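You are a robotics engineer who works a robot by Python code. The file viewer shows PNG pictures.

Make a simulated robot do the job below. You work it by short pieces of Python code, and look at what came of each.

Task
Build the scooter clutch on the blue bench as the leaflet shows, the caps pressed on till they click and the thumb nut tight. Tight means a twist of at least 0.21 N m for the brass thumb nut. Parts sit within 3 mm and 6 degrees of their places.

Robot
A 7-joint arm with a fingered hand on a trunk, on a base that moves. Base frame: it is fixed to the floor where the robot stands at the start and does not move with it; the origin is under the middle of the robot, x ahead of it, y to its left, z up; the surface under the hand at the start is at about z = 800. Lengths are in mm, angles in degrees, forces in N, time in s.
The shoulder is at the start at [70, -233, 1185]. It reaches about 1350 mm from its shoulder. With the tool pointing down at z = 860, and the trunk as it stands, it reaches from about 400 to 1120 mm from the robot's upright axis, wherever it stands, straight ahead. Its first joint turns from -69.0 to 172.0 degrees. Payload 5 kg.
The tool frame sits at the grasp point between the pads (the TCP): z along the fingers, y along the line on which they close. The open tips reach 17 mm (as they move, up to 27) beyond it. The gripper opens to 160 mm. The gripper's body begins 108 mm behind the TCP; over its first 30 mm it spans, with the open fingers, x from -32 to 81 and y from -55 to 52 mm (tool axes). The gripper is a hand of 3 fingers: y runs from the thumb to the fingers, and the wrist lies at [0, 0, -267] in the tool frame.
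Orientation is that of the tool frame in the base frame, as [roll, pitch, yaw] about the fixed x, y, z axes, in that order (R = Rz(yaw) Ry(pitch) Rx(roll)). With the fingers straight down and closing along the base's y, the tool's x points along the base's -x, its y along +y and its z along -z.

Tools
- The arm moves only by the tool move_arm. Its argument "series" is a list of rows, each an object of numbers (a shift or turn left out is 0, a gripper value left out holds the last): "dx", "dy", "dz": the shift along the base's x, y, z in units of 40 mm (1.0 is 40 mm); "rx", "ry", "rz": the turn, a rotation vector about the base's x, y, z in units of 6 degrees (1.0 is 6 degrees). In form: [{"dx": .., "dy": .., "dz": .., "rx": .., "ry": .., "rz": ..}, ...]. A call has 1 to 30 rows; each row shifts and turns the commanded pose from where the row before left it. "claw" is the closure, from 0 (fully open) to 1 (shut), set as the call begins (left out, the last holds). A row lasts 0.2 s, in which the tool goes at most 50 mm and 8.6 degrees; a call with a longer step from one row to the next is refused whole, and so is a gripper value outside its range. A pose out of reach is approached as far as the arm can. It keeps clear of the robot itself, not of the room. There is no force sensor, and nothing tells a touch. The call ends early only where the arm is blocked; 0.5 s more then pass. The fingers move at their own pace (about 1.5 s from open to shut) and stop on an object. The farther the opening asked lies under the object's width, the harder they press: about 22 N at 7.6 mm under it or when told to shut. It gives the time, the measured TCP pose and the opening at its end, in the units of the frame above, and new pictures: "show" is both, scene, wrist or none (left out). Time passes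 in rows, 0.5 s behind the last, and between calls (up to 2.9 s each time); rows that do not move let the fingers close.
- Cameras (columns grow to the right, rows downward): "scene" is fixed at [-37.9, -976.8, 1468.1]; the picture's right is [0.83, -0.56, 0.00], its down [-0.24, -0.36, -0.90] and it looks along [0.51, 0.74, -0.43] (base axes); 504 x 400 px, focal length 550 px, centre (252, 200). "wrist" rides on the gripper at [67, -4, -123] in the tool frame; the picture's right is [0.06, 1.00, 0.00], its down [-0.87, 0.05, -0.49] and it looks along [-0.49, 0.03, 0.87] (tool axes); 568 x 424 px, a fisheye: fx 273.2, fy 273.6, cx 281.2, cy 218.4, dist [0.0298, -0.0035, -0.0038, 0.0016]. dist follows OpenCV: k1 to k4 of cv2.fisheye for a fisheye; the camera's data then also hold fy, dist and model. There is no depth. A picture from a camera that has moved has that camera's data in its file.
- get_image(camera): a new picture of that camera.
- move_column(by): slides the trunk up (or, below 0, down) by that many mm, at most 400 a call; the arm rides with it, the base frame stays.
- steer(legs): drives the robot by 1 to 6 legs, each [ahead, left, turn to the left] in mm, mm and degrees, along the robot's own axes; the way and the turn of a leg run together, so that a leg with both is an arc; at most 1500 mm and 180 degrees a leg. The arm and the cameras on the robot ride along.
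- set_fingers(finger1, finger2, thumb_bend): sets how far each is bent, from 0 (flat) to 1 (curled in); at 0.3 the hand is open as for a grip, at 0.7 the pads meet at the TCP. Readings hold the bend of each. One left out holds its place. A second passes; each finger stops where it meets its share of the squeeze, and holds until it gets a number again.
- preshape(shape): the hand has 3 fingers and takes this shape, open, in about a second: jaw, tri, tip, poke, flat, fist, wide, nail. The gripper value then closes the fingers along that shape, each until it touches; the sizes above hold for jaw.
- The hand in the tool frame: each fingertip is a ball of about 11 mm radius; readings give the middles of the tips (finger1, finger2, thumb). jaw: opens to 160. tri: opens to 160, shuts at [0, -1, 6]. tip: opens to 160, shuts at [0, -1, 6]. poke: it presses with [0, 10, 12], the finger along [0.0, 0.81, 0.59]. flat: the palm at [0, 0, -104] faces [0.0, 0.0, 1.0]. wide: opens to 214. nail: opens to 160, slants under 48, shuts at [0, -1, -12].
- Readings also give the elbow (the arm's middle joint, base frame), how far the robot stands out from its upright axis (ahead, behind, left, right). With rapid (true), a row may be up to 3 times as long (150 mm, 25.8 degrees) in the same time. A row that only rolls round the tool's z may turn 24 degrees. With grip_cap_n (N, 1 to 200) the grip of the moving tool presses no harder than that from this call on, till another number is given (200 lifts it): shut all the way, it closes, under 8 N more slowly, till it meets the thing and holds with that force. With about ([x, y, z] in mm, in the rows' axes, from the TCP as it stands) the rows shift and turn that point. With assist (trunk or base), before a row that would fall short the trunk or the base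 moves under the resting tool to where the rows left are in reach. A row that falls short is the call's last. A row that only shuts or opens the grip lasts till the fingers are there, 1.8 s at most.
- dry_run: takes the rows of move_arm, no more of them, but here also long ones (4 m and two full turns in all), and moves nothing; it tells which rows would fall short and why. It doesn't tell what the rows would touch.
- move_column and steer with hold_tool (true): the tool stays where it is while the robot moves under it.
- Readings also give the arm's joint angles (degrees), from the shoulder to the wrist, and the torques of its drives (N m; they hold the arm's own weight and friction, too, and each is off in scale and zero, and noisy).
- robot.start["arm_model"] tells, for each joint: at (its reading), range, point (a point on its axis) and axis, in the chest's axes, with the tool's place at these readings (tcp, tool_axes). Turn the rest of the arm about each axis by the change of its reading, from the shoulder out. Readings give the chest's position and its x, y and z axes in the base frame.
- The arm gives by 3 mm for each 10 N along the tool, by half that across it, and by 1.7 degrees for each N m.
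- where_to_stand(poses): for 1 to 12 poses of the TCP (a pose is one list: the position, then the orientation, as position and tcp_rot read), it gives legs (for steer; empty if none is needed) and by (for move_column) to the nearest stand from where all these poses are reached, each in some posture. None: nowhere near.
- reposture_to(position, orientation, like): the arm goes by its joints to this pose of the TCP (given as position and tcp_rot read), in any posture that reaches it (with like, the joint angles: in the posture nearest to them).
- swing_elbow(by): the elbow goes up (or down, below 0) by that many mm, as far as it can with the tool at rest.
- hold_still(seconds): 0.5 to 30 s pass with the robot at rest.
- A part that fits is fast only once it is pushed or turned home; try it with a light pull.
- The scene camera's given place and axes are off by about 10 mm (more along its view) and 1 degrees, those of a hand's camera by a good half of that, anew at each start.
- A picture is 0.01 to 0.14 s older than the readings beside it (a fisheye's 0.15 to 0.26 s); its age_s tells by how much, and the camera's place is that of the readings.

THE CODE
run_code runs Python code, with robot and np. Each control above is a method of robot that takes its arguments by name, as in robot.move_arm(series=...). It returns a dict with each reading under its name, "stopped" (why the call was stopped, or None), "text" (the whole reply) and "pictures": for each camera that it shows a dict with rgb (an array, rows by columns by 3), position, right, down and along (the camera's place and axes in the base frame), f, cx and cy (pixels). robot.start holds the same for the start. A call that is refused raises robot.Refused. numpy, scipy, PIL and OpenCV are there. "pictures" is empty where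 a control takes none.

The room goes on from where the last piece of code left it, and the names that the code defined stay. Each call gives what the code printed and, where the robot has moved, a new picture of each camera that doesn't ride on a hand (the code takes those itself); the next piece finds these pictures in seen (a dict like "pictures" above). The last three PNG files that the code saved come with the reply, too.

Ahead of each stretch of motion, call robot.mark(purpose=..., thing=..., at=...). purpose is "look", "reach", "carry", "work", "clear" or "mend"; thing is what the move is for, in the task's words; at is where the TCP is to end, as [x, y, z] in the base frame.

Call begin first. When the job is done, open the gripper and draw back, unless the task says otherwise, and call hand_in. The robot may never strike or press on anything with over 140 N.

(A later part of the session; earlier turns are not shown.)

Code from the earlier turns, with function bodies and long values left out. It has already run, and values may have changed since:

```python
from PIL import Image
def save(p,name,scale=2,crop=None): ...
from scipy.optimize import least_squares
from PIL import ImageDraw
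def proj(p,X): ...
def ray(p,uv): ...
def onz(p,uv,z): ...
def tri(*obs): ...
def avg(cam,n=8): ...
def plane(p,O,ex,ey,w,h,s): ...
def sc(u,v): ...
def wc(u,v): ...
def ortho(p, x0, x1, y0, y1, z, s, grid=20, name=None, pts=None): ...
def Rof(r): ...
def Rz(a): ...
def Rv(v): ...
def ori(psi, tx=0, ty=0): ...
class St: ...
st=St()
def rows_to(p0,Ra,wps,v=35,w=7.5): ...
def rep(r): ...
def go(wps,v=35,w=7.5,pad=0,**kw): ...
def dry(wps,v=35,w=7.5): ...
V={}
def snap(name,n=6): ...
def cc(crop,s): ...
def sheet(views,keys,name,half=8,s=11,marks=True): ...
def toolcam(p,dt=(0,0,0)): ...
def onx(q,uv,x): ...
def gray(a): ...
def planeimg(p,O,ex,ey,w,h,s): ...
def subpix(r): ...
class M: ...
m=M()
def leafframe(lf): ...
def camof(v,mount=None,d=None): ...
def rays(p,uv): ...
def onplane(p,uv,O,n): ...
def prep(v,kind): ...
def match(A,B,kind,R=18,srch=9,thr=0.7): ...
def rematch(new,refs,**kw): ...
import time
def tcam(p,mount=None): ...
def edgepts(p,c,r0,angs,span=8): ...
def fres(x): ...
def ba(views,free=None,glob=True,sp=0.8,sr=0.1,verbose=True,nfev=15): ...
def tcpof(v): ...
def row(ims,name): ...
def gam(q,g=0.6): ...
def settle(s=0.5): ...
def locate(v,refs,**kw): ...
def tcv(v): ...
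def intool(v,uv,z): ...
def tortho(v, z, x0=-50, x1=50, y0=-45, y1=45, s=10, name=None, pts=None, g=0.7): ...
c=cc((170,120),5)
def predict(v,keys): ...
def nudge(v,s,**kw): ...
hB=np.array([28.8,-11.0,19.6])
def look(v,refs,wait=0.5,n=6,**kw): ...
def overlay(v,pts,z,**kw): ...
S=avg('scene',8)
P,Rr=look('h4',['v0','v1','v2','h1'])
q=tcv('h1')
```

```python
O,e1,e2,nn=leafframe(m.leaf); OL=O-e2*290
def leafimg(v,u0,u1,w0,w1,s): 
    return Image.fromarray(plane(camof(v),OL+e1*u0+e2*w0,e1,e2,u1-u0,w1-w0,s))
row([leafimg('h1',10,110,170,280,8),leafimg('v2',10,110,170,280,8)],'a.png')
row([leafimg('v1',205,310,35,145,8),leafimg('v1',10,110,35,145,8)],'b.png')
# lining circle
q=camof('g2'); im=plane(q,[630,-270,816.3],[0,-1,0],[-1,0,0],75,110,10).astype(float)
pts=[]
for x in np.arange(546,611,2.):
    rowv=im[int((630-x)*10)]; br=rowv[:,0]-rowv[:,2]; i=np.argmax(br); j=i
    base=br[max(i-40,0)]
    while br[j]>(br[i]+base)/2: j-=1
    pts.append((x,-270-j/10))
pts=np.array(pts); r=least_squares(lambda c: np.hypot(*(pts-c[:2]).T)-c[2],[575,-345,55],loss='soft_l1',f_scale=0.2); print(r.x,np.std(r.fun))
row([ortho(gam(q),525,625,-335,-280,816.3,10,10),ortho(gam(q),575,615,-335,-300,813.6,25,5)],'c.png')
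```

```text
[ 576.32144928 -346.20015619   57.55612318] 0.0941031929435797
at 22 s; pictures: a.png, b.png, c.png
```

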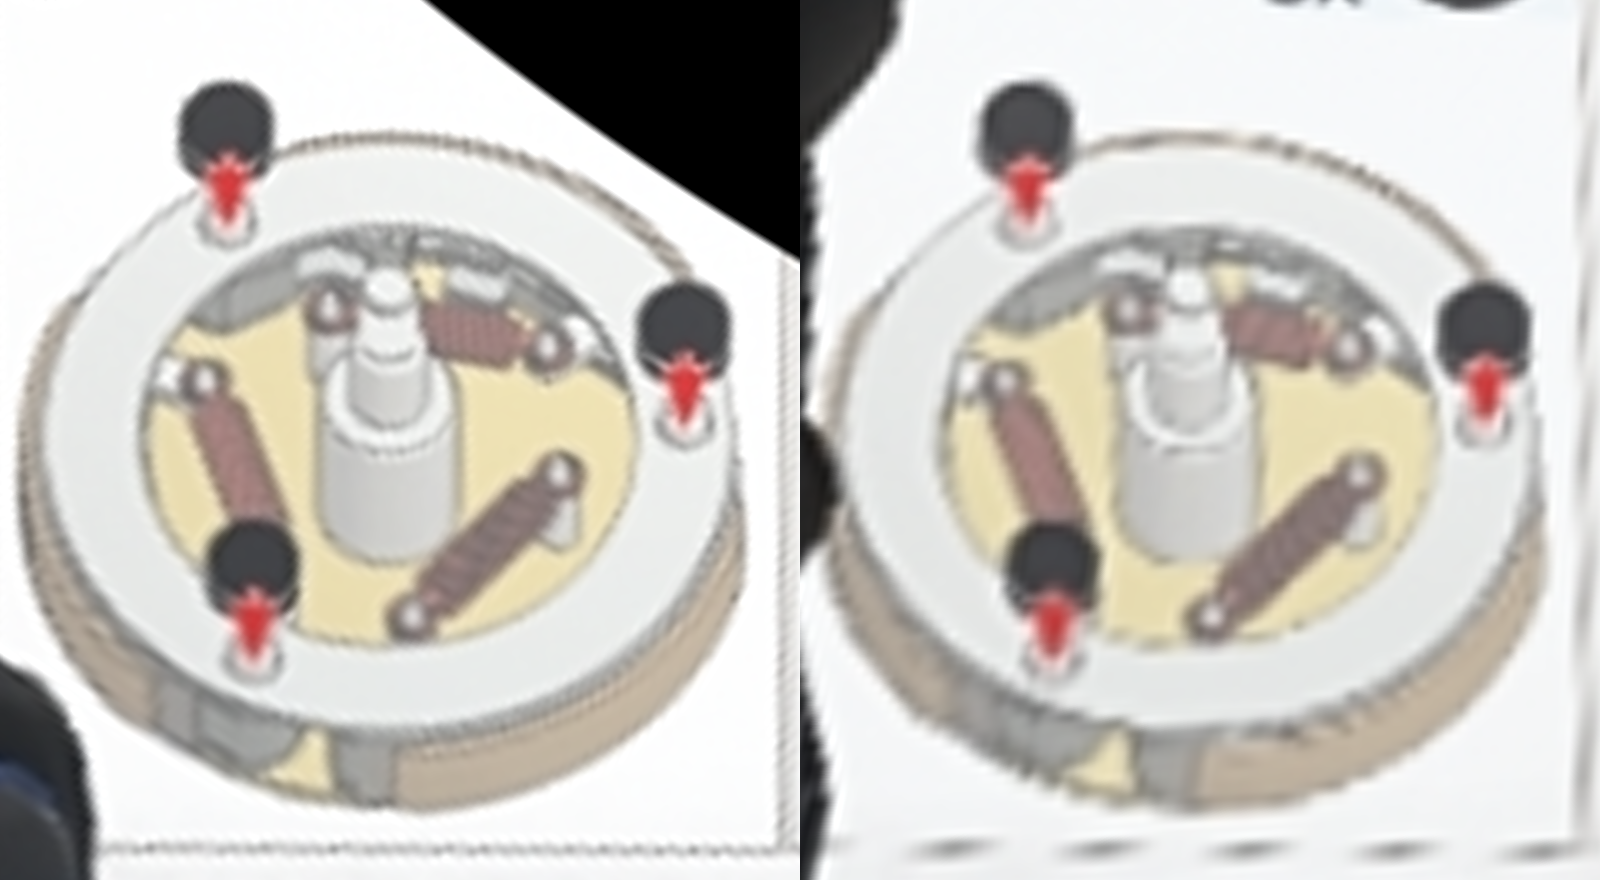

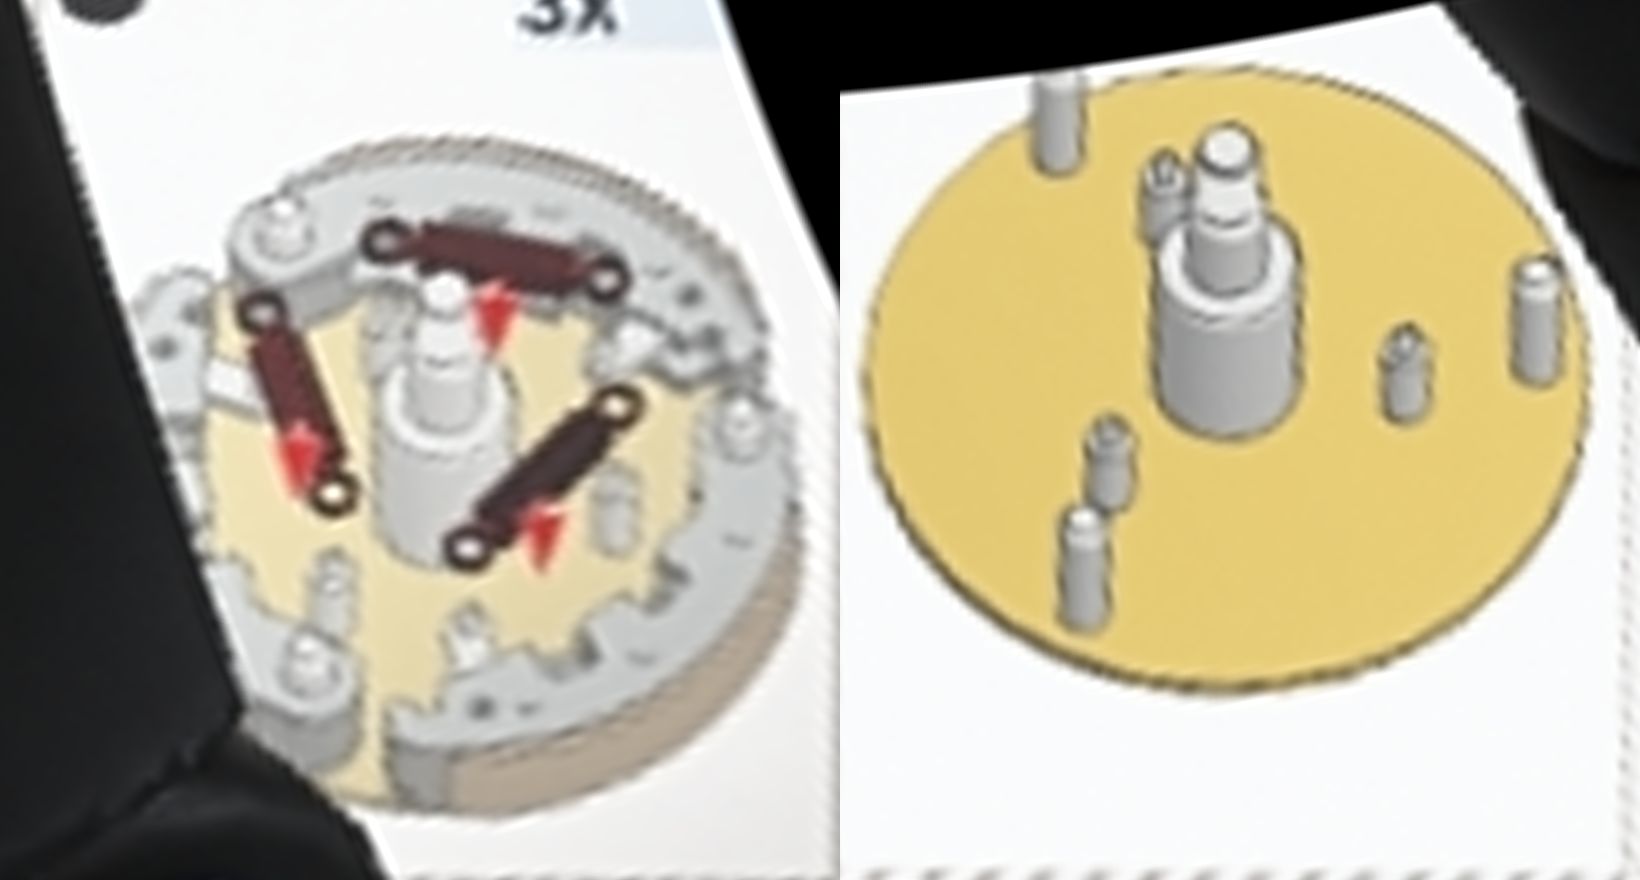

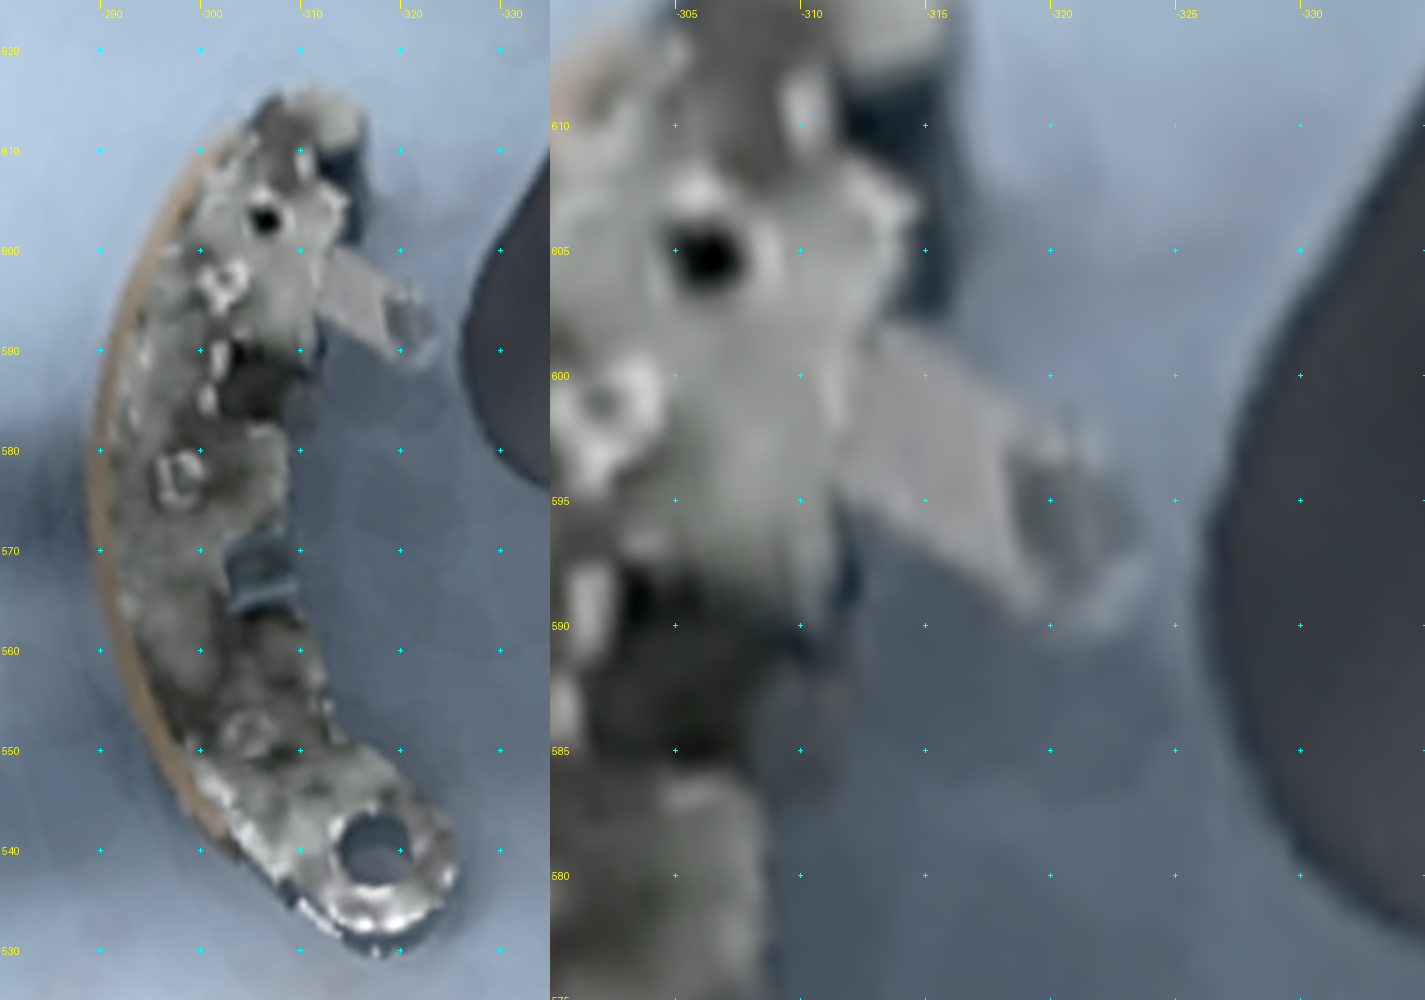

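```python
C0=np.mean([m.L[k] for k in('P1','P2','P3')],0)[:2]; print(C0,m.L['S'])
def pang(k): d=m.L[k][:2]-C0; return np.degrees(np.arctan2(d[1],d[0]))
def loc(k,r,a,s=0,z=0):
    # point of shoe k (polar in its seated pose), swung out by s
    X=np.r_[C0+r*np.array([np.cos(np.radians(pang(k)+a)),np.sin(np.radians(pang(k)+a))]),z]; Pv=np.r_[m.L[k][:2],z]
    return Pv+Rz(s)@(X-Pv)
off=np.array([-1.0,0.4,1.4])
robot.mark(purpose='clear',thing='first clutch shoe',at=(st.p+[0,0,27]).tolist())
go((st.p,st.R),claw=0.78,pad=1)
Rb=ori(100); f1=np.array([15,27.5,6.])
tc=lambda s,z: loc('P2',67.5,-65,s,z)-Rb@f1-off
go((st.p+[0,0,27],st.R),v=14)
robot.mark(purpose='work',thing='first clutch shoe',at=tc(0,843.5).tolist())
go([(tc(46,871),Rb),(tc(46,843.5),Rb)],v=20)
go([(tc(s,843.5),Rb) for s in (40,34,28,22,16,11,8,6)],v=20)
P,Rr=look('k1',['v0','v1','v2','h1'])
def shoeview(v,k,name=None,s=8,ext=68):
    q=camof(v); im=ortho(gam(q),C0[0]-ext,C0[0]+ext,C0[1]-ext,C0[1]+ext,847.4,s,10); d=ImageDraw.Draw(im)
    px=lambda X:((C0[1]+ext-X[1])*s,(C0[0]+ext-X[0])*s)
    d.line([px(loc('P1',57.5,a)) for a in range(0,361,3)],fill=(255,0,255))
    for kk in k:
        for X,r in((loc(kk,47.9,-85.4),1.6),(onz(q,proj(q,loc(kk,30.5,-84.2,0,850.8)),847.4),1.5),(onz(q,proj(q,m.L[kk]),847.4),2.3)):
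            u,w=px(X); d.ellipse([u-r*s,w-r*s,u+r*s,w+r*s],outline=(255,0,0))
    if name: im.save(name)
    return im
shoeview('k1',['P2'],'a.png'); save(gam(V['k1'],0.7),'w.png',2.5)
```

```text
[574.41882239 -19.76484317] [574.30963556 -19.82482328 895.47584916]
t 24.0 pos [537.6  29.6 850.6] err [-0.6 -0.4  2. ] roterr [-0.11 -0.4  -0.1 ] gap 40.6 stop None
   j [114.5, 15.4, -113.8, 127.5, -63.0, 8.4, 48.3] tq [54.63, -3.77, 11.52, -6.6, -0.03, -0.57, 0.16] tips [[15.4, 28.8, 6.5], [-15.1, 29.7, 6.5], [0.2, -32.7, 4.8]]
t 25.0 pos [538.6  30.9 877.1] err [0.4 0.9 1.5] roterr [ 0.13 -0.18 -0.1 ] gap 37.6 stop None
   j [116.3, 16.2, -112.1, 127.7, -63.8, 11.1, 48.3] tq [54.22, -4.42, 12.73, -8.51, -0.4, -0.65, 0.19] tips [[15.4, 28.8, 6.5], [-15.1, 29.7, 6.5], [1.0, -30.0, 5.0]]
t 27.1 pos [553.8  81.7 849.4] err [ 2.  -0.1  1.3] roterr [-0.08 -0.12 -0.2 ] gap 37.6 stop None
   j [115.4, 9.6, -114.6, 121.9, -60.5, 10.9, 9.9] tq [57.5, -0.13, 12.61, -7.23, -0.18, -1.04, 0.34] tips [[15.4, 28.8, 6.5], [-15.1, 29.7, 6.5], [1.0, -30.0, 5.0]]
t 28.9 pos [593.8  72.1 849.6] err [-0.1  1.2  1.5] roterr [ 0.02 -0.1  -0.2 ] gap 37.7 stop None
   j [115.4, 11.0, -116.3, 118.1, -60.3, 12.3, 4.8] tq [59.34, -2.34, 12.35, -8.64, -0.26, -0.9, 0.38] tips [[15.1, 27.7, 5.9], [-15.1, 29.7, 6.5], [1.0, -30.0, 5.0]]
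t 29.4 pos [593.6  72.2 849.6] err [-0.3  1.3  1.5] roterr [-0.08 -0.12 -0.2 ] gap 37.2 stop None
   j [115.4, 11.0, -116.3, 118.1, -60.4, 12.2, 4.8] tq [60.93, -0.44, 12.81, -9.95, -0.3, -0.77, 0.15] tips [[15.1, 27.7, 5.9], [-15.1, 29.7, 6.5], [1.0, -30.0, 5.0]]
{('k1', 'v0', 't'): 5, ('k1', 'v1', 't'): 4, ('k1', 'h1', 't'): 1, ('k1', 'v0', 'l'): 1, ('k1', 'v1', 'l'): 1, ('k1', 'v2', 'l'): 1, ('k1', 'h1', 'l'): 1}
k1 d [ 1.16 -0.16  0.66 -0.03  0.03 -0.02] sd [0.31 0.28 0.24 0.08 0.08 0.06] | tcp-cmd [1.08 1.12 1.45] [-0.07 -0.1  -0.26]
{'k1-v0t': (5, 0.12), 'k1-v1t': (4, 0.13), 'k1-h1t': (1, 0.15), 'k1-v0l': (1, 0.07), 'k1-v1l': (1, 0.06), 'k1-v2l': (1, 0.03), 'k1-h1l': (1, 0.08)}
at 29 s; pictures: scene, a.png, w.png
```

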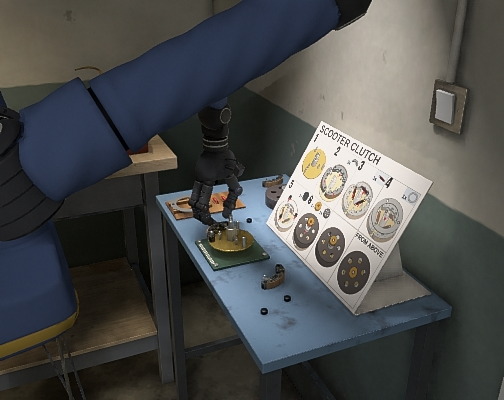

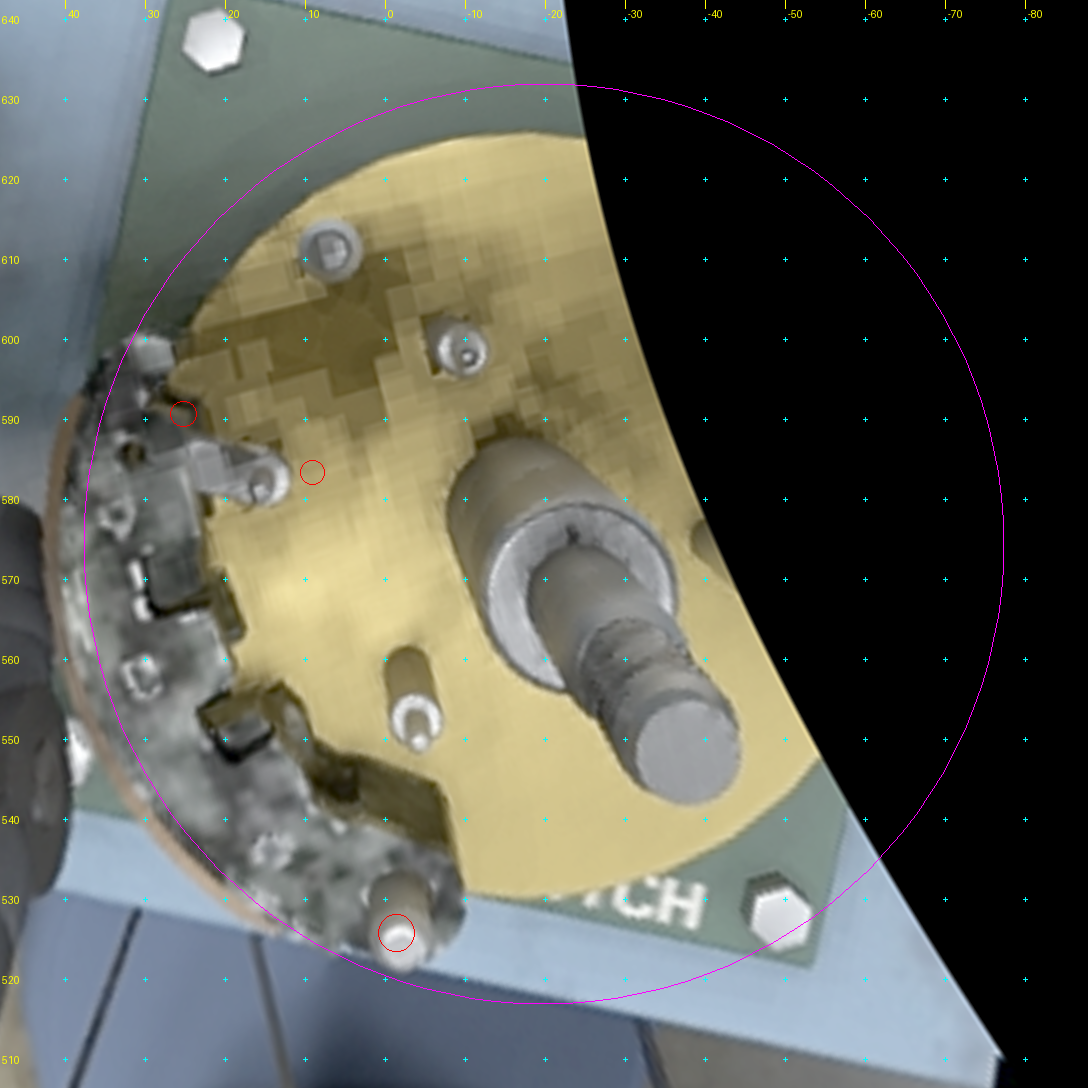

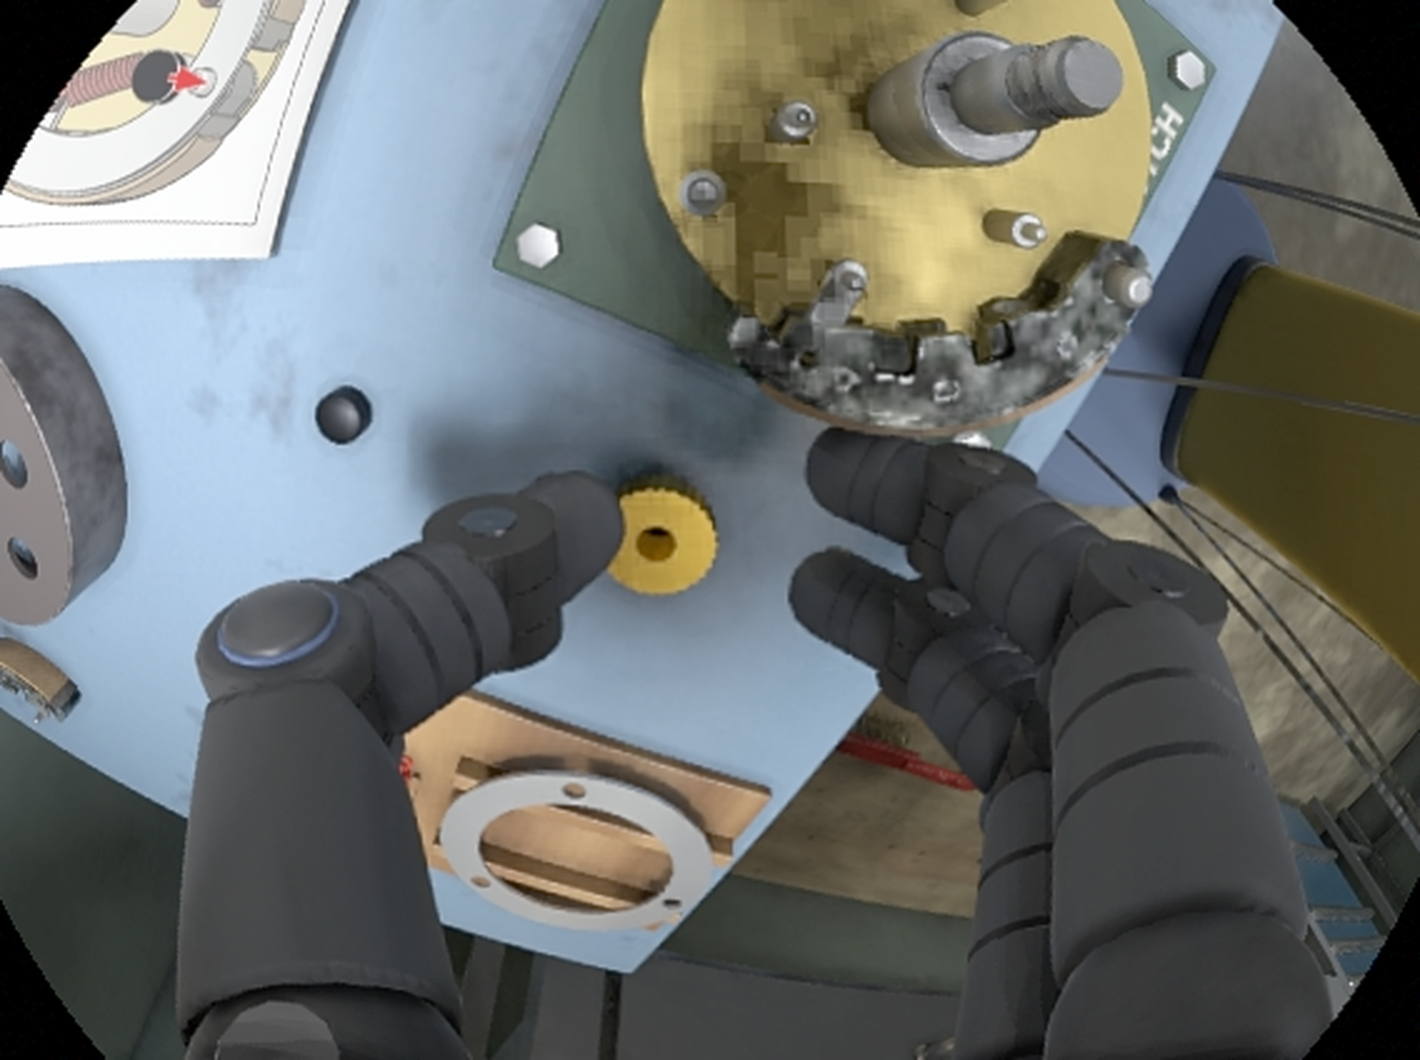

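```python
go([(tc(s,843.5),Rb) for s in (3,0.5,-1.0)],v=20)
P,Rr=look('k2',['v0','v1','v2','h1','k1'])
shoeview('k2',['P2'],'a.png')
predict('k1',['b1','b4','P1','P2','Q1','Q2','S']); sheet(['k1'],['b1','b4','S'],'b.png',19,11); sheet(['k1'],['P1','P2','Q1','Q2'],'c.png',11,15)
```

```text
t 30.5 pos [599.7  68.  849.7] err [-0.3  1.9  1.6] roterr [-0.08 -0.12 -0.2 ] gap 36.8 stop None
   j [115.4, 11.4, -116.5, 117.7, -60.4, 12.4, 3.9] tq [58.55, -1.38, 11.88, -8.32, -0.2, -0.9, 0.16] tips [[15.1, 27.7, 5.9], [-15.1, 29.7, 6.5], [1.0, -30.0, 5.0]]
t 31.0 pos [599.8  67.8 849.7] err [-0.2  1.7  1.6] roterr [-0.08 -0.12 -0.2 ] gap 37.1 stop None
   j [115.4, 11.5, -116.5, 117.7, -60.4, 12.3, 3.9] tq [60.44, -1.77, 13.31, -9.6, -0.39, -0.58, -0.01] tips [[15.1, 27.7, 5.9], [-15.1, 29.7, 6.5], [1.0, -30.0, 5.0]]
{('k2', 'v0', 't'): 3, ('k2', 'v1', 't'): 4, ('k2', 'v2', 't'): 1, ('k2', 'h1', 't'): 1, ('k2', 'k1', 't'): 4, ('k2', 'v0', 'l'): 1, ('k2', 'v1', 'l'): 1, ('k2', 'v2', 'l'): 1, ('k2', 'h1', 'l'): 1, ('k2', 'k1', 'l'): 1}
k2 d [ 0.41  0.14  0.22 -0.05 -0.02 -0.04] sd [0.29 0.26 0.27 0.07 0.09 0.06] | tcp-cmd [1.11 1.48 1.21] [-0.09 -0.03 -0.3 ]
{'k2-v0t': (3, 0.15), 'k2-v1t': (4, 0.1), 'k2-v2t': (1, 0.11), 'k2-h1t': (1, 0.16), 'k2-k1t': (4, 0.07), 'k2-v0l': (1, 0.09), 'k2-v1l': (1, 0.07), 'k2-v2l': (1, 0.03), 'k2-h1l': (1, 0.08), 'k2-k1l': (1, 0.02)}
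at 31 s; pictures: scene, a.png, b.png, c.png
```

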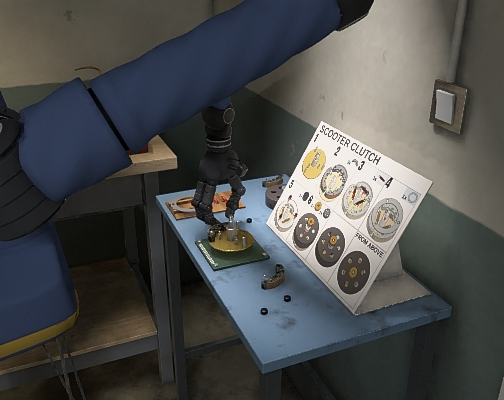

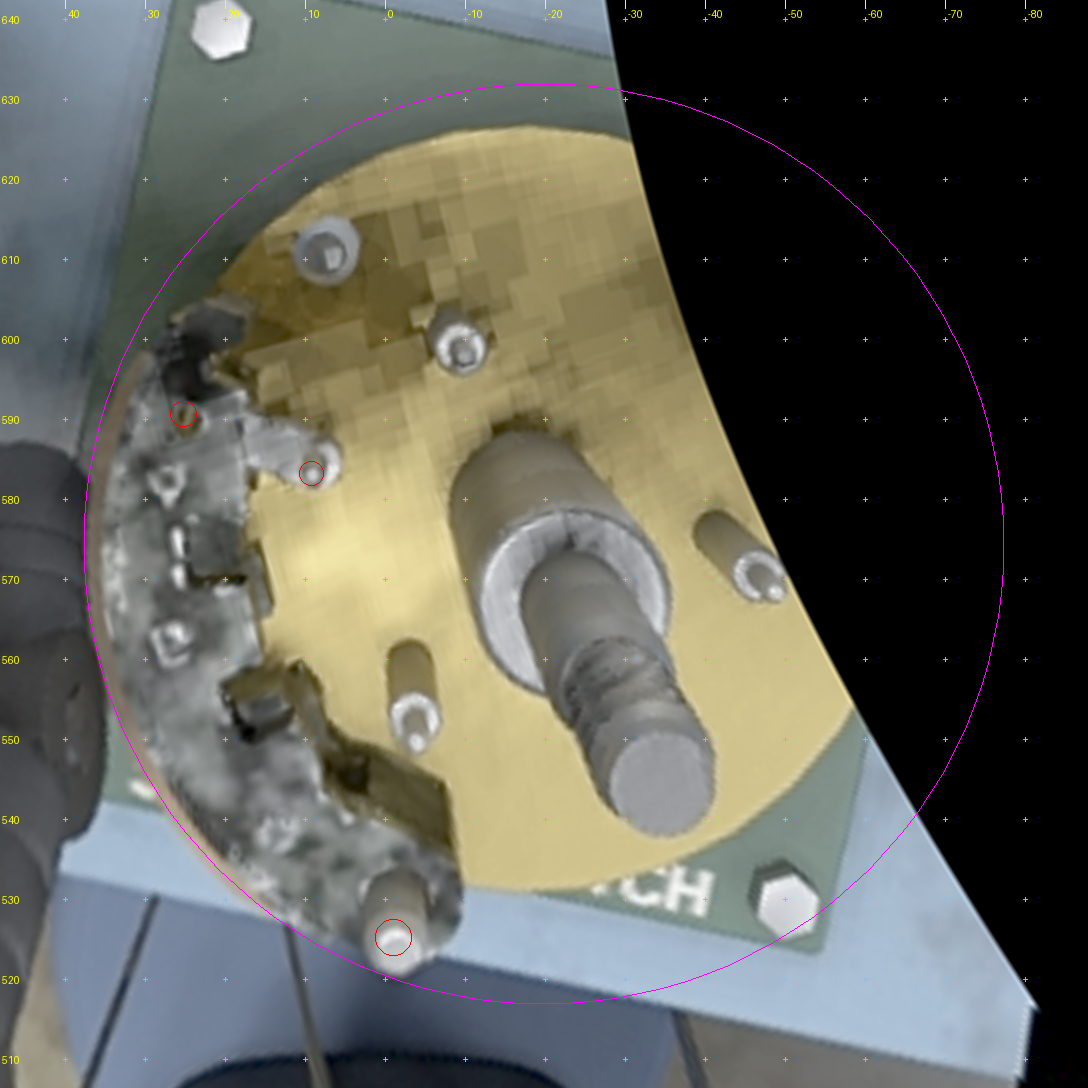

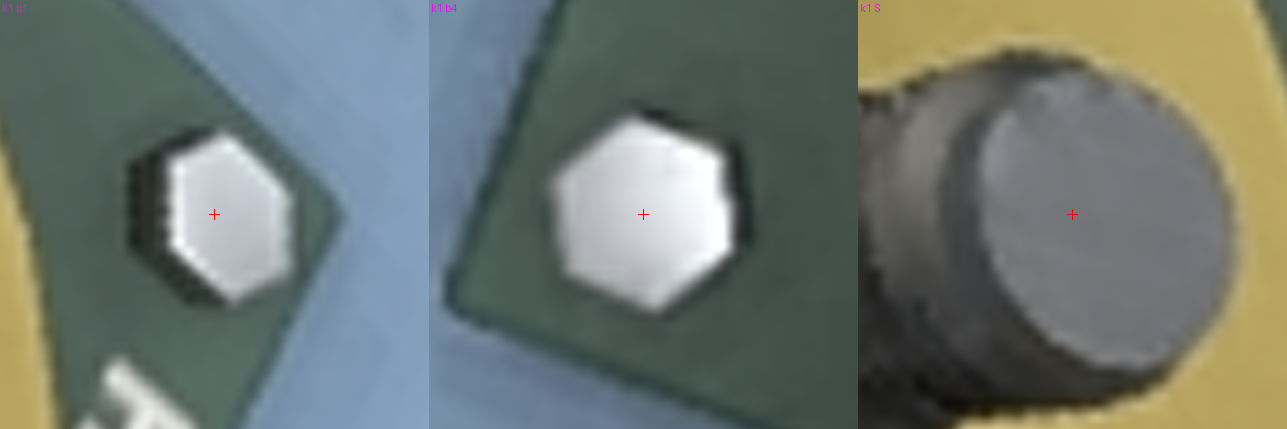

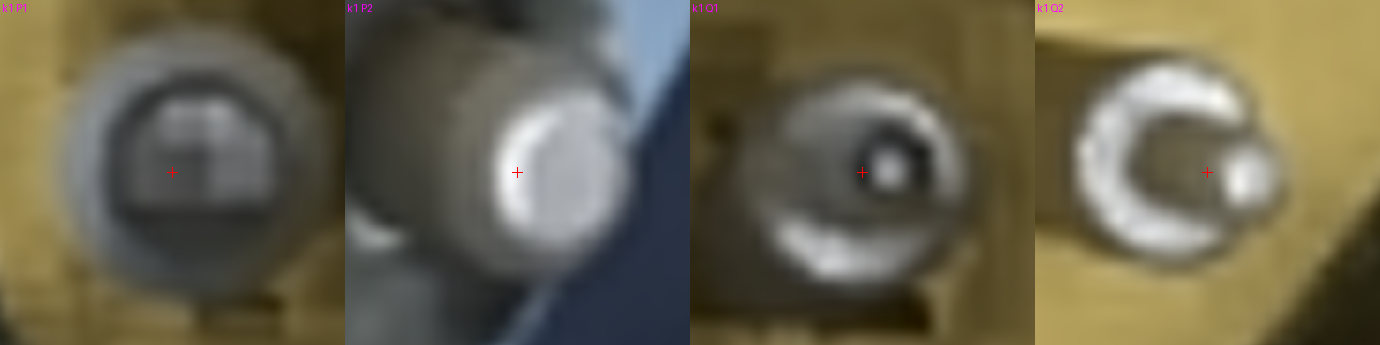

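```python
nudge('k1',11,b1=(14,3),b4=(1,0),S=(35,4)); nudge('k1',15,P1=(20,-4),P2=(46,3),Q1=(27,-3),Q2=(40,5))
vs=['v0','v1','v2','v3b','g2','h1','k1']; t=time.time(); ba(vs,verbose=True); print({k:v.round(2) for k,v in m.L.items()},time.time()-t)
C0=np.mean([m.L[k] for k in('P1','P2','P3')],0)[:2]
for k in ('P1','P2','P3','Q1','Q2','Q3','S'): print(k,np.linalg.norm(m.L[k][:2]-C0).round(2),pang(k).round(2))
shoeview('k1',['P2'],'a.png')
```

```text
v0 d [-0.54  0.51  0.2  -0.04  0.03  0.04] sd [0.57 0.54 0.44 0.05 0.05 0.04] | tcp-cmd [ 0.88  0.32 -1.05] [-0.05  0.04  0.  ]
v1 d [-0.   -0.29  0.31  0.01 -0.02 -0.08] sd [0.41 0.4  0.33 0.04 0.05 0.04] | tcp-cmd [-0.1   2.   -0.89] [0.14 0.1  0.01]
v2 d [ 0.37 -0.11 -0.54 -0.    0.05 -0.07] sd [0.38 0.37 0.31 0.04 0.05 0.04] | tcp-cmd [ 2.22 -0.23 -0.92] [ 0.23 -0.04  0.08]
v3b d [-0.67  0.54  0.74  0.03 -0.    0.01] sd [0.55 0.53 0.34 0.04 0.05 0.04] | tcp-cmd [0.84 2.01 0.94] [-0.15 -0.01  0.08]
g2 d [ 0.49  0.05 -0.57 -0.01 -0.05  0.  ] sd [0.51 0.49 0.35 0.04 0.05 0.04] | tcp-cmd [ 2.82 -0.8   0.66] [ 0.02 -0.02  0.03]
h1 d [-0.33 -0.57 -0.19  0.01  0.06  0.1 ] sd [0.45 0.44 0.34 0.05 0.05 0.04] | tcp-cmd [-1.84  0.75  1.48] [ 0.08 -0.1  -0.03]
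k1 d [ 0.72 -0.1   0.06  0.02  0.01 -0.01] sd [0.59 0.59 0.35 0.07 0.07 0.05] | tcp-cmd [0.66 1.3  0.91] [-0.01 -0.12 -0.24]
mount [ 0.63 -1.85  3.   -0.53 -0.18  0.36] [0.43 0.42 1.   0.04 0.05 0.11] zt 798.8 1.13 leaf [-1.54  0.5   4.01]
{'v0-v1t': (29, 0.12), 'v0-v2t': (21, 0.09), 'v1-v2t': (25, 0.11), 'v0-v1l': (27, 0.04), 'v0-v2l': (31, 0.04), 'v1-v2l': (20, 0.02), 'v3b-v0t': (12, 0.11), 'v3b-v1t': (14, 0.08), 'v3b-v2t': (15, 0.11), 'v3b-v0l': (6, 0.08), 'v3b-v1l': (8, 0.02), 'v3b-v2l': (1, 0.04), 'g2-v1t': (10, 0.05), 'g2-v2t': (13, 0.12), 'g2-v3bt': (17, 0.05), 'g2-v1l': (9, 0.05), 'g2-v2l': (4, 0.05), 'g2-v3bl': (8, 0.05), 'h1-v0t': (15, 0.1), 'h1-v1t': (10, 0.12), 'h1-v2t': (13, 0.08), 'h1-v0l': (10, 0.04), 'h1-v1l': (10, 0.05), 'h1-v2l': (10, 0.04), 'k1-v0t': (5, 0.09), 'k1-v1t': (4, 0.12), 'k1-h1t': (1, 0.51), 'k1-v0l': (1, 0.13), 'k1-v1l': (1, 0.1), 'k1-v2l': (1, 0.05), 'k1-h1l': (1, 0.16), 'v0': {'b1': [-0.1, -0.2], 'b2': [0.0, -0.1], 'b3': [-0.0, 0.2], 'b4': [-0.2, 0.2], 'P2': [-0.3, -0.2], 'P3': [-0.4, -0.3], 'P1': [-0.3, 0.1], 'S': [-0.2, -0.5]}, 'v1': {'b1': [0.2, 0.0], 'b2': [-0.1, 0.1], 'b3': [0.1, -0.0], 'b4': [0.3, -0.1], 'P2': [-0.5, 0.1], 'P3': [0.1, 0.2], 'P1': [-0.3, -0.1], 'Q3': [-0.1, -0.1], 'Q1': [-0.3, -0.1], 'S': [-0.1, -0.0]}, 'v2': {'b1': [-0.1, -0.3], 'b2': [0.1, -0.0], 'b3': [0.0, 0.2], 'b4': [-0.0, 0.4], 'P2': [0.0, -0.9], 'P3': [-0.3, 0.0], 'P1': [0.1, 0.2], 'Q2': [0.1, -0.3], 'Q3': [-0.1, -0.0], 'Q1': [0.5, 0.1], 'S': [0.1, -0.0]}, 'h1': {'b1': [-0.1, 0.1], 'b3': [0.2, -0.1], 'P3': [0.1, 0.1], 'P1': [-0.0, 0.0], 'S': [0.0, 0.1], 'Q3': [0.0, 0.2], 'Q2': [0.0, -0.0]}, 'k1': {'b1': [-0.0, -0.1], 'b4': [0.1, 0.0], 'P1': [0.0, 0.1], 'P2': [-0.5, 0.1], 'Q1': [-0.0, 0.0], 'Q2': [-0.1, -0.1], 'S': [-0.1, -0.0]}}
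{'b1': array([502.72, -66.28, 810.41]), 'b2': array([527.78,  51.04, 810.41]), 'b3': array([619.68, -91.4 , 810.42]), 'b4': array([644.86,  25.86, 810.41]), 'P2': array([531.52,  -1.25, 857.18]), 'P3': array([578.58, -66.11, 857.18]), 'P1': array([611.11,   6.95, 857.15]), 'Q3': array([570.56, -46.86, 851.66]), 'Q1': array([598.31,  -9.66, 851.65]), 'S': array([573.69, -20.12, 895.73]), 'Q2': array([552.18,  -3.96, 851.68])} 35.68529438972473
P1 46.16 35.93
P2 46.25 155.89
P3 46.23 -83.99
Q1 26.72 23.1
Q2 26.95 143.11
Q3 26.91 -96.77
S 0.05 152.17
at 31 s; pictures: a.png
```

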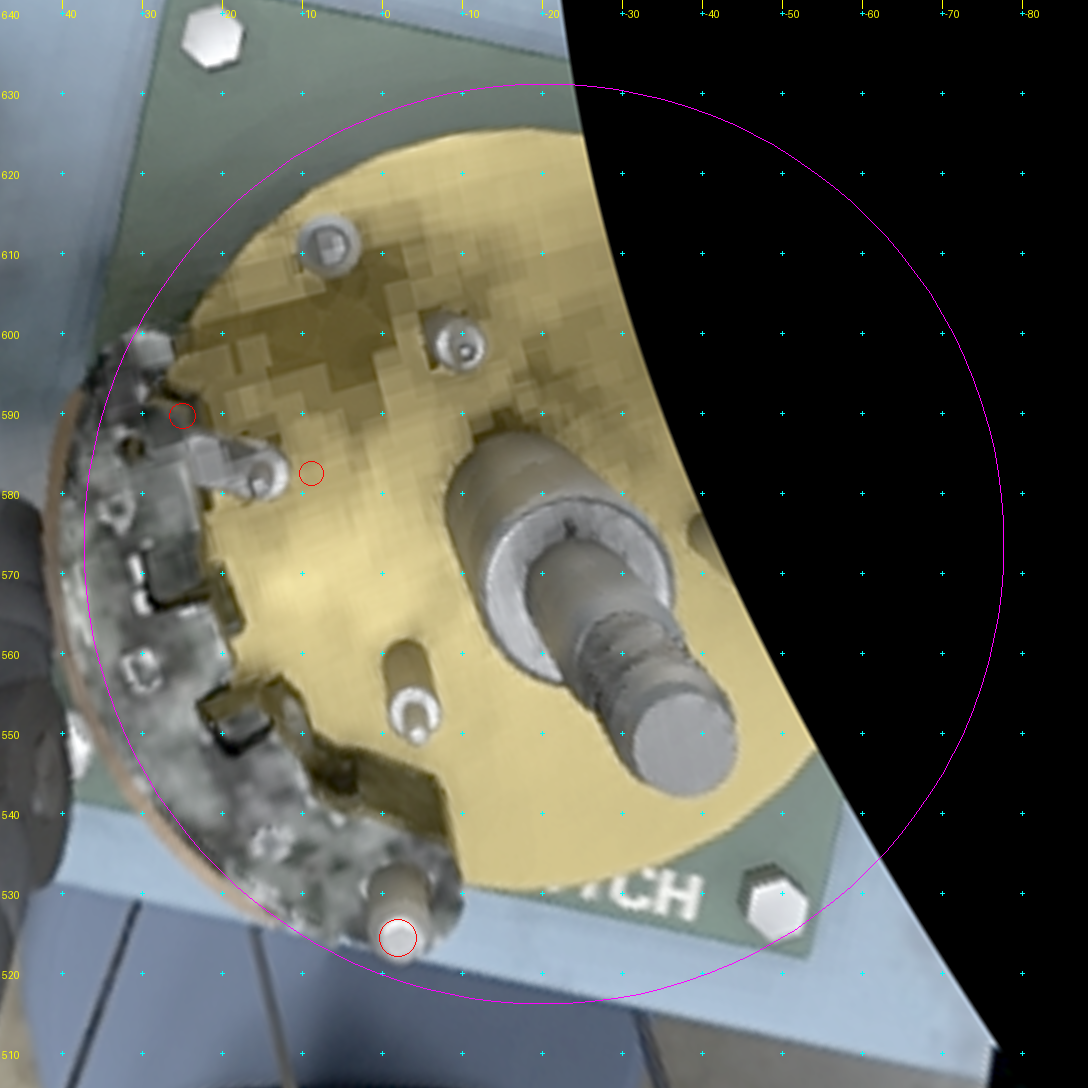

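```python
def shoegrip(hole,small):
    d=np.array(small)-np.array(hole); psi=np.degrees(np.arctan2(d[1],d[0]))+0.5
    Rb=ori(psi); G=np.r_[hole,817.9]-Rb@np.array([29.6,-10.5,0]); return G,psi%360
GA,psiA=shoegrip((609.3,-160.5),(554.8,-193)); print(GA,psiA)
off=np.array([1.0,0.5,1.0])
wps=[(st.p+[0,5,3],ori(100)),(st.p+[0,8,45],ori(108)),([592,30,925],ori(130)),([590,-130,920],ori(190)),(GA-off+[0,0,50],ori(psiA)),(GA-off+[0,0,27],ori(psiA))]
dry(wps,v=32,w=8.4)
robot.mark(purpose='reach',thing='second clutch shoe',at=(GA+[0,0,27]).tolist())
go(wps,v=32,w=8.4,claw=0.72)
P,Rr=look('g4',['v0','v1','v2','g2','h1']); print(P)
ortho(gam(camof('g4')),535,630,-215,-145,816.4,10,10,'a.png'); save(gam(V['g4'],0.7),'w.png',2.5)
```

```text
[ 589.46675333 -184.8526657   817.9       ] 211.30890345097603
every row is in reach
fingertips at the last pose, as now bent (base frame): [[616.0, -200.0, 839.0], [591.0, -217.0, 839.0], [573.0, -159.0, 840.0]]
t 35.1 pos [ 588.5 -185.7  845.8] err [ 0.  -0.3  1.9] roterr [0.32 0.43 0.09] gap 45.5 stop None
   j [120.7, 37.4, -127.2, 129.3, -61.6, 8.1, -125.3] tq [52.06, -12.6, 13.04, -6.66, -0.28, -0.8, 0.11] tips [[14.8, 32.7, 6.6], [-15.0, 31.6, 6.0], [0.6, -33.9, 5.0]]
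t 35.6 pos [ 588.4 -185.9  846.2] err [-0.1 -0.5  2.3] roterr [ 0.29  0.29 -0.01] gap 45.5 stop None
   j [120.7, 37.4, -127.2, 129.4, -61.6, 8.1, -125.2] tq [51.23, -16.8, 13.4, -7.69, -0.15, -1.04, 0.28] tips [[14.8, 32.7, 6.6], [-15.0, 31.6, 6.0], [0.6, -33.9, 5.0]]
{('g4', 'v0', 't'): 6, ('g4', 'v1', 't'): 9, ('g4', 'v2', 't'): 13, ('g4', 'g2', 't'): 8, ('g4', 'h1', 't'): 3, ('g4', 'v0', 'l'): 7, ('g4', 'v1', 'l'): 6, ('g4', 'v2', 'l'): 3, ('g4', 'g2', 'l'): 7}
g4 d [-0.25  0.44  0.17 -0.07  0.02  0.11] sd [0.1  0.1  0.08 0.03 0.03 0.02] | tcp-cmd [ 0.02 -0.05  1.65] [0.26 0.16 0.06]
{'g4-v0t': (6, 0.12), 'g4-v1t': (9, 0.14), 'g4-v2t': (13, 0.11), 'g4-g2t': (8, 0.09), 'g4-h1t': (3, 0.14), 'g4-v0l': (7, 0.05), 'g4-v1l': (6, 0.04), 'g4-v2l': (3, 0.04), 'g4-g2l': (7, 0.05)}
[ 588.48254245 -185.40030235  845.5475829 ]
at 36 s; pictures: scene, a.png, w.png
```

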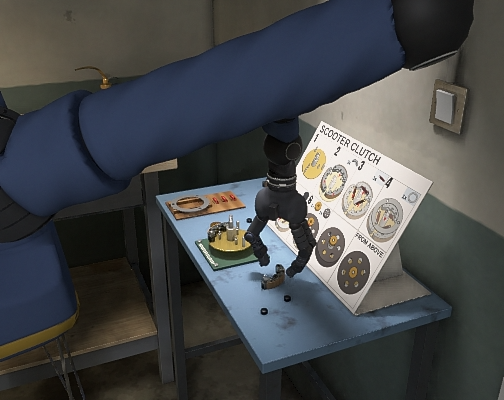

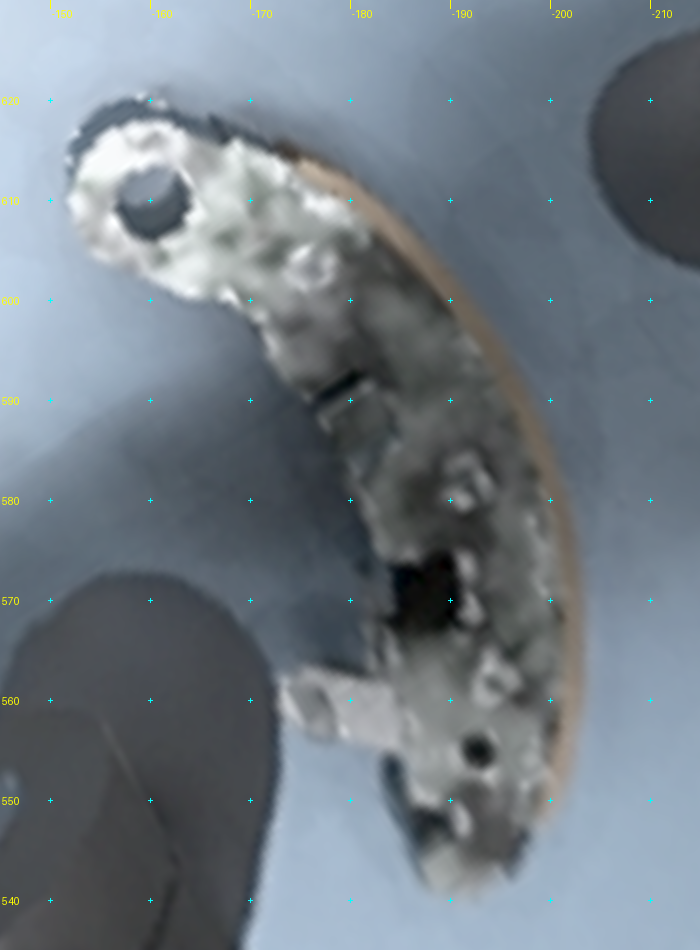

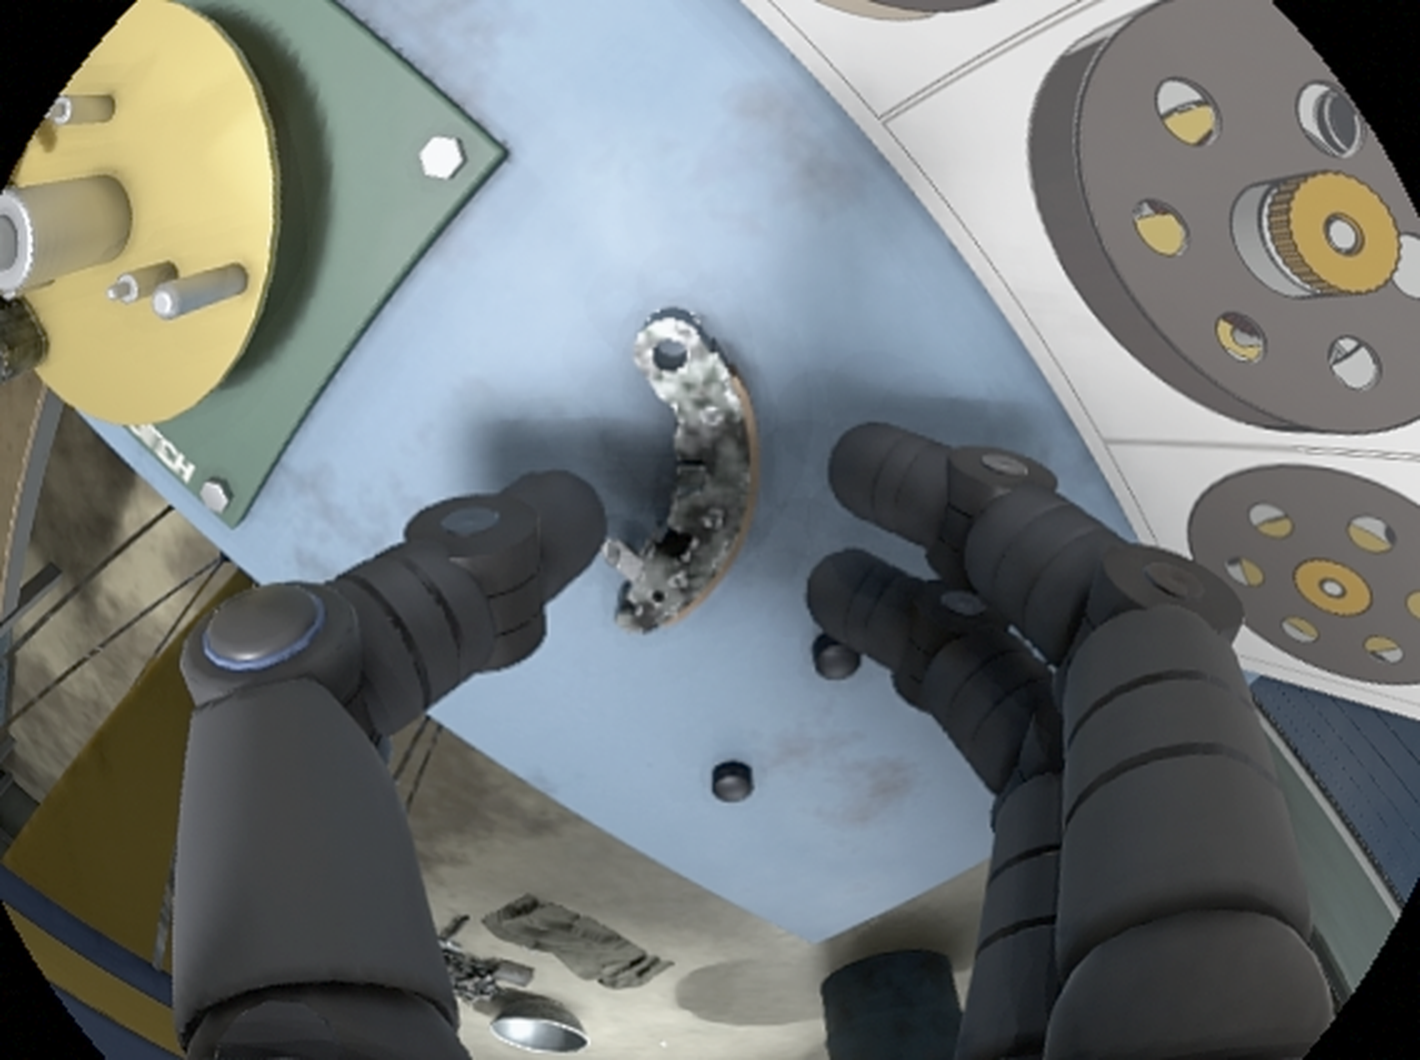

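```python
GA,psiA=shoegrip((609.9,-160.3),(555,-192.8)); GA[2]=818.2
robot.mark(purpose='reach',thing='second clutch shoe',at=GA.tolist())
go((st.p+GA-P,ori(psiA)),v=14)
r=st.last
if abs(r['position'][2]-st.p[2])<5:
    go((st.p,st.R),claw=1.0,pad=3)
    P,Rr=look('g5',['v1','v2','g2','g4']); print(P)
    zT=(Rr.T@(np.array([609.9,-160.3,816.4])-P))[2]; print(zT)
    tortho('g5',zT,-50,45,-35,25,11,name='a.png')
```

```text
t 36.4 pos [ 591.9 -183.8  818.3] err [1.9 0.7 1.7] roterr [ 0.14 -0.03  0.18] gap 45.6 stop None
   j [115.9, 37.9, -125.0, 128.5, -63.5, 4.7, -125.8] tq [51.5, -12.54, 11.22, -7.11, -0.01, -0.71, 0.1] tips [[14.8, 32.7, 6.6], [-15.0, 31.6, 6.0], [0.6, -33.9, 5.0]]
t 37.9 pos [ 591.5 -183.8  818.8] err [1.5 0.7 2.2] roterr [0.22 0.02 0.18] gap 15.9 stop None
   j [116.0, 38.0, -125.0, 128.5, -63.4, 4.8, -125.9] tq [52.18, -13.79, 12.4, -6.87, -0.18, -0.67, 0.04] tips [[14.4, 18.9, 6.2], [-15.2, 18.7, 5.6], [-1.0, -19.2, 5.1]]
t 38.4 pos [ 591.6 -183.9  818.1] err [1.6 0.6 1.5] roterr [0.17 0.1  0.18] gap 16.0 stop None
   j [115.9, 38.0, -125.0, 128.5, -63.4, 4.7, -125.9] tq [51.97, -14.17, 12.42, -6.38, -0.38, -0.83, 0.19] tips [[15.2, 17.1, 6.7], [-15.1, 17.3, 6.4], [0.2, -16.9, 4.0]]
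{('g5', 'v1', 't'): 7, ('g5', 'v2', 't'): 9, ('g5', 'g2', 't'): 6, ('g5', 'g4', 't'): 8, ('g5', 'v1', 'l'): 5, ('g5', 'v2', 'l'): 1, ('g5', 'g2', 'l'): 4, ('g5', 'g4', 'l'): 3}
g5 d [-0.82  0.78  0.76 -0.06  0.05  0.21] sd [0.1  0.11 0.12 0.04 0.03 0.02] | tcp-cmd [0.8  0.06 1.12] [0.08 0.07 0.19]
{'g5-v1t': (7, 0.1), 'g5-v2t': (9, 0.12), 'g5-g2t': (6, 0.12), 'g5-g4t': (8, 0.07), 'g5-v1l': (5, 0.02), 'g5-v2l': (1, 0.06), 'g5-g2l': (4, 0.07), 'g5-g4l': (3, 0.03)}
[ 590.77037617 -184.47880037  817.67125786]
1.282396168301411
at 38 s; pictures: scene, a.png
```

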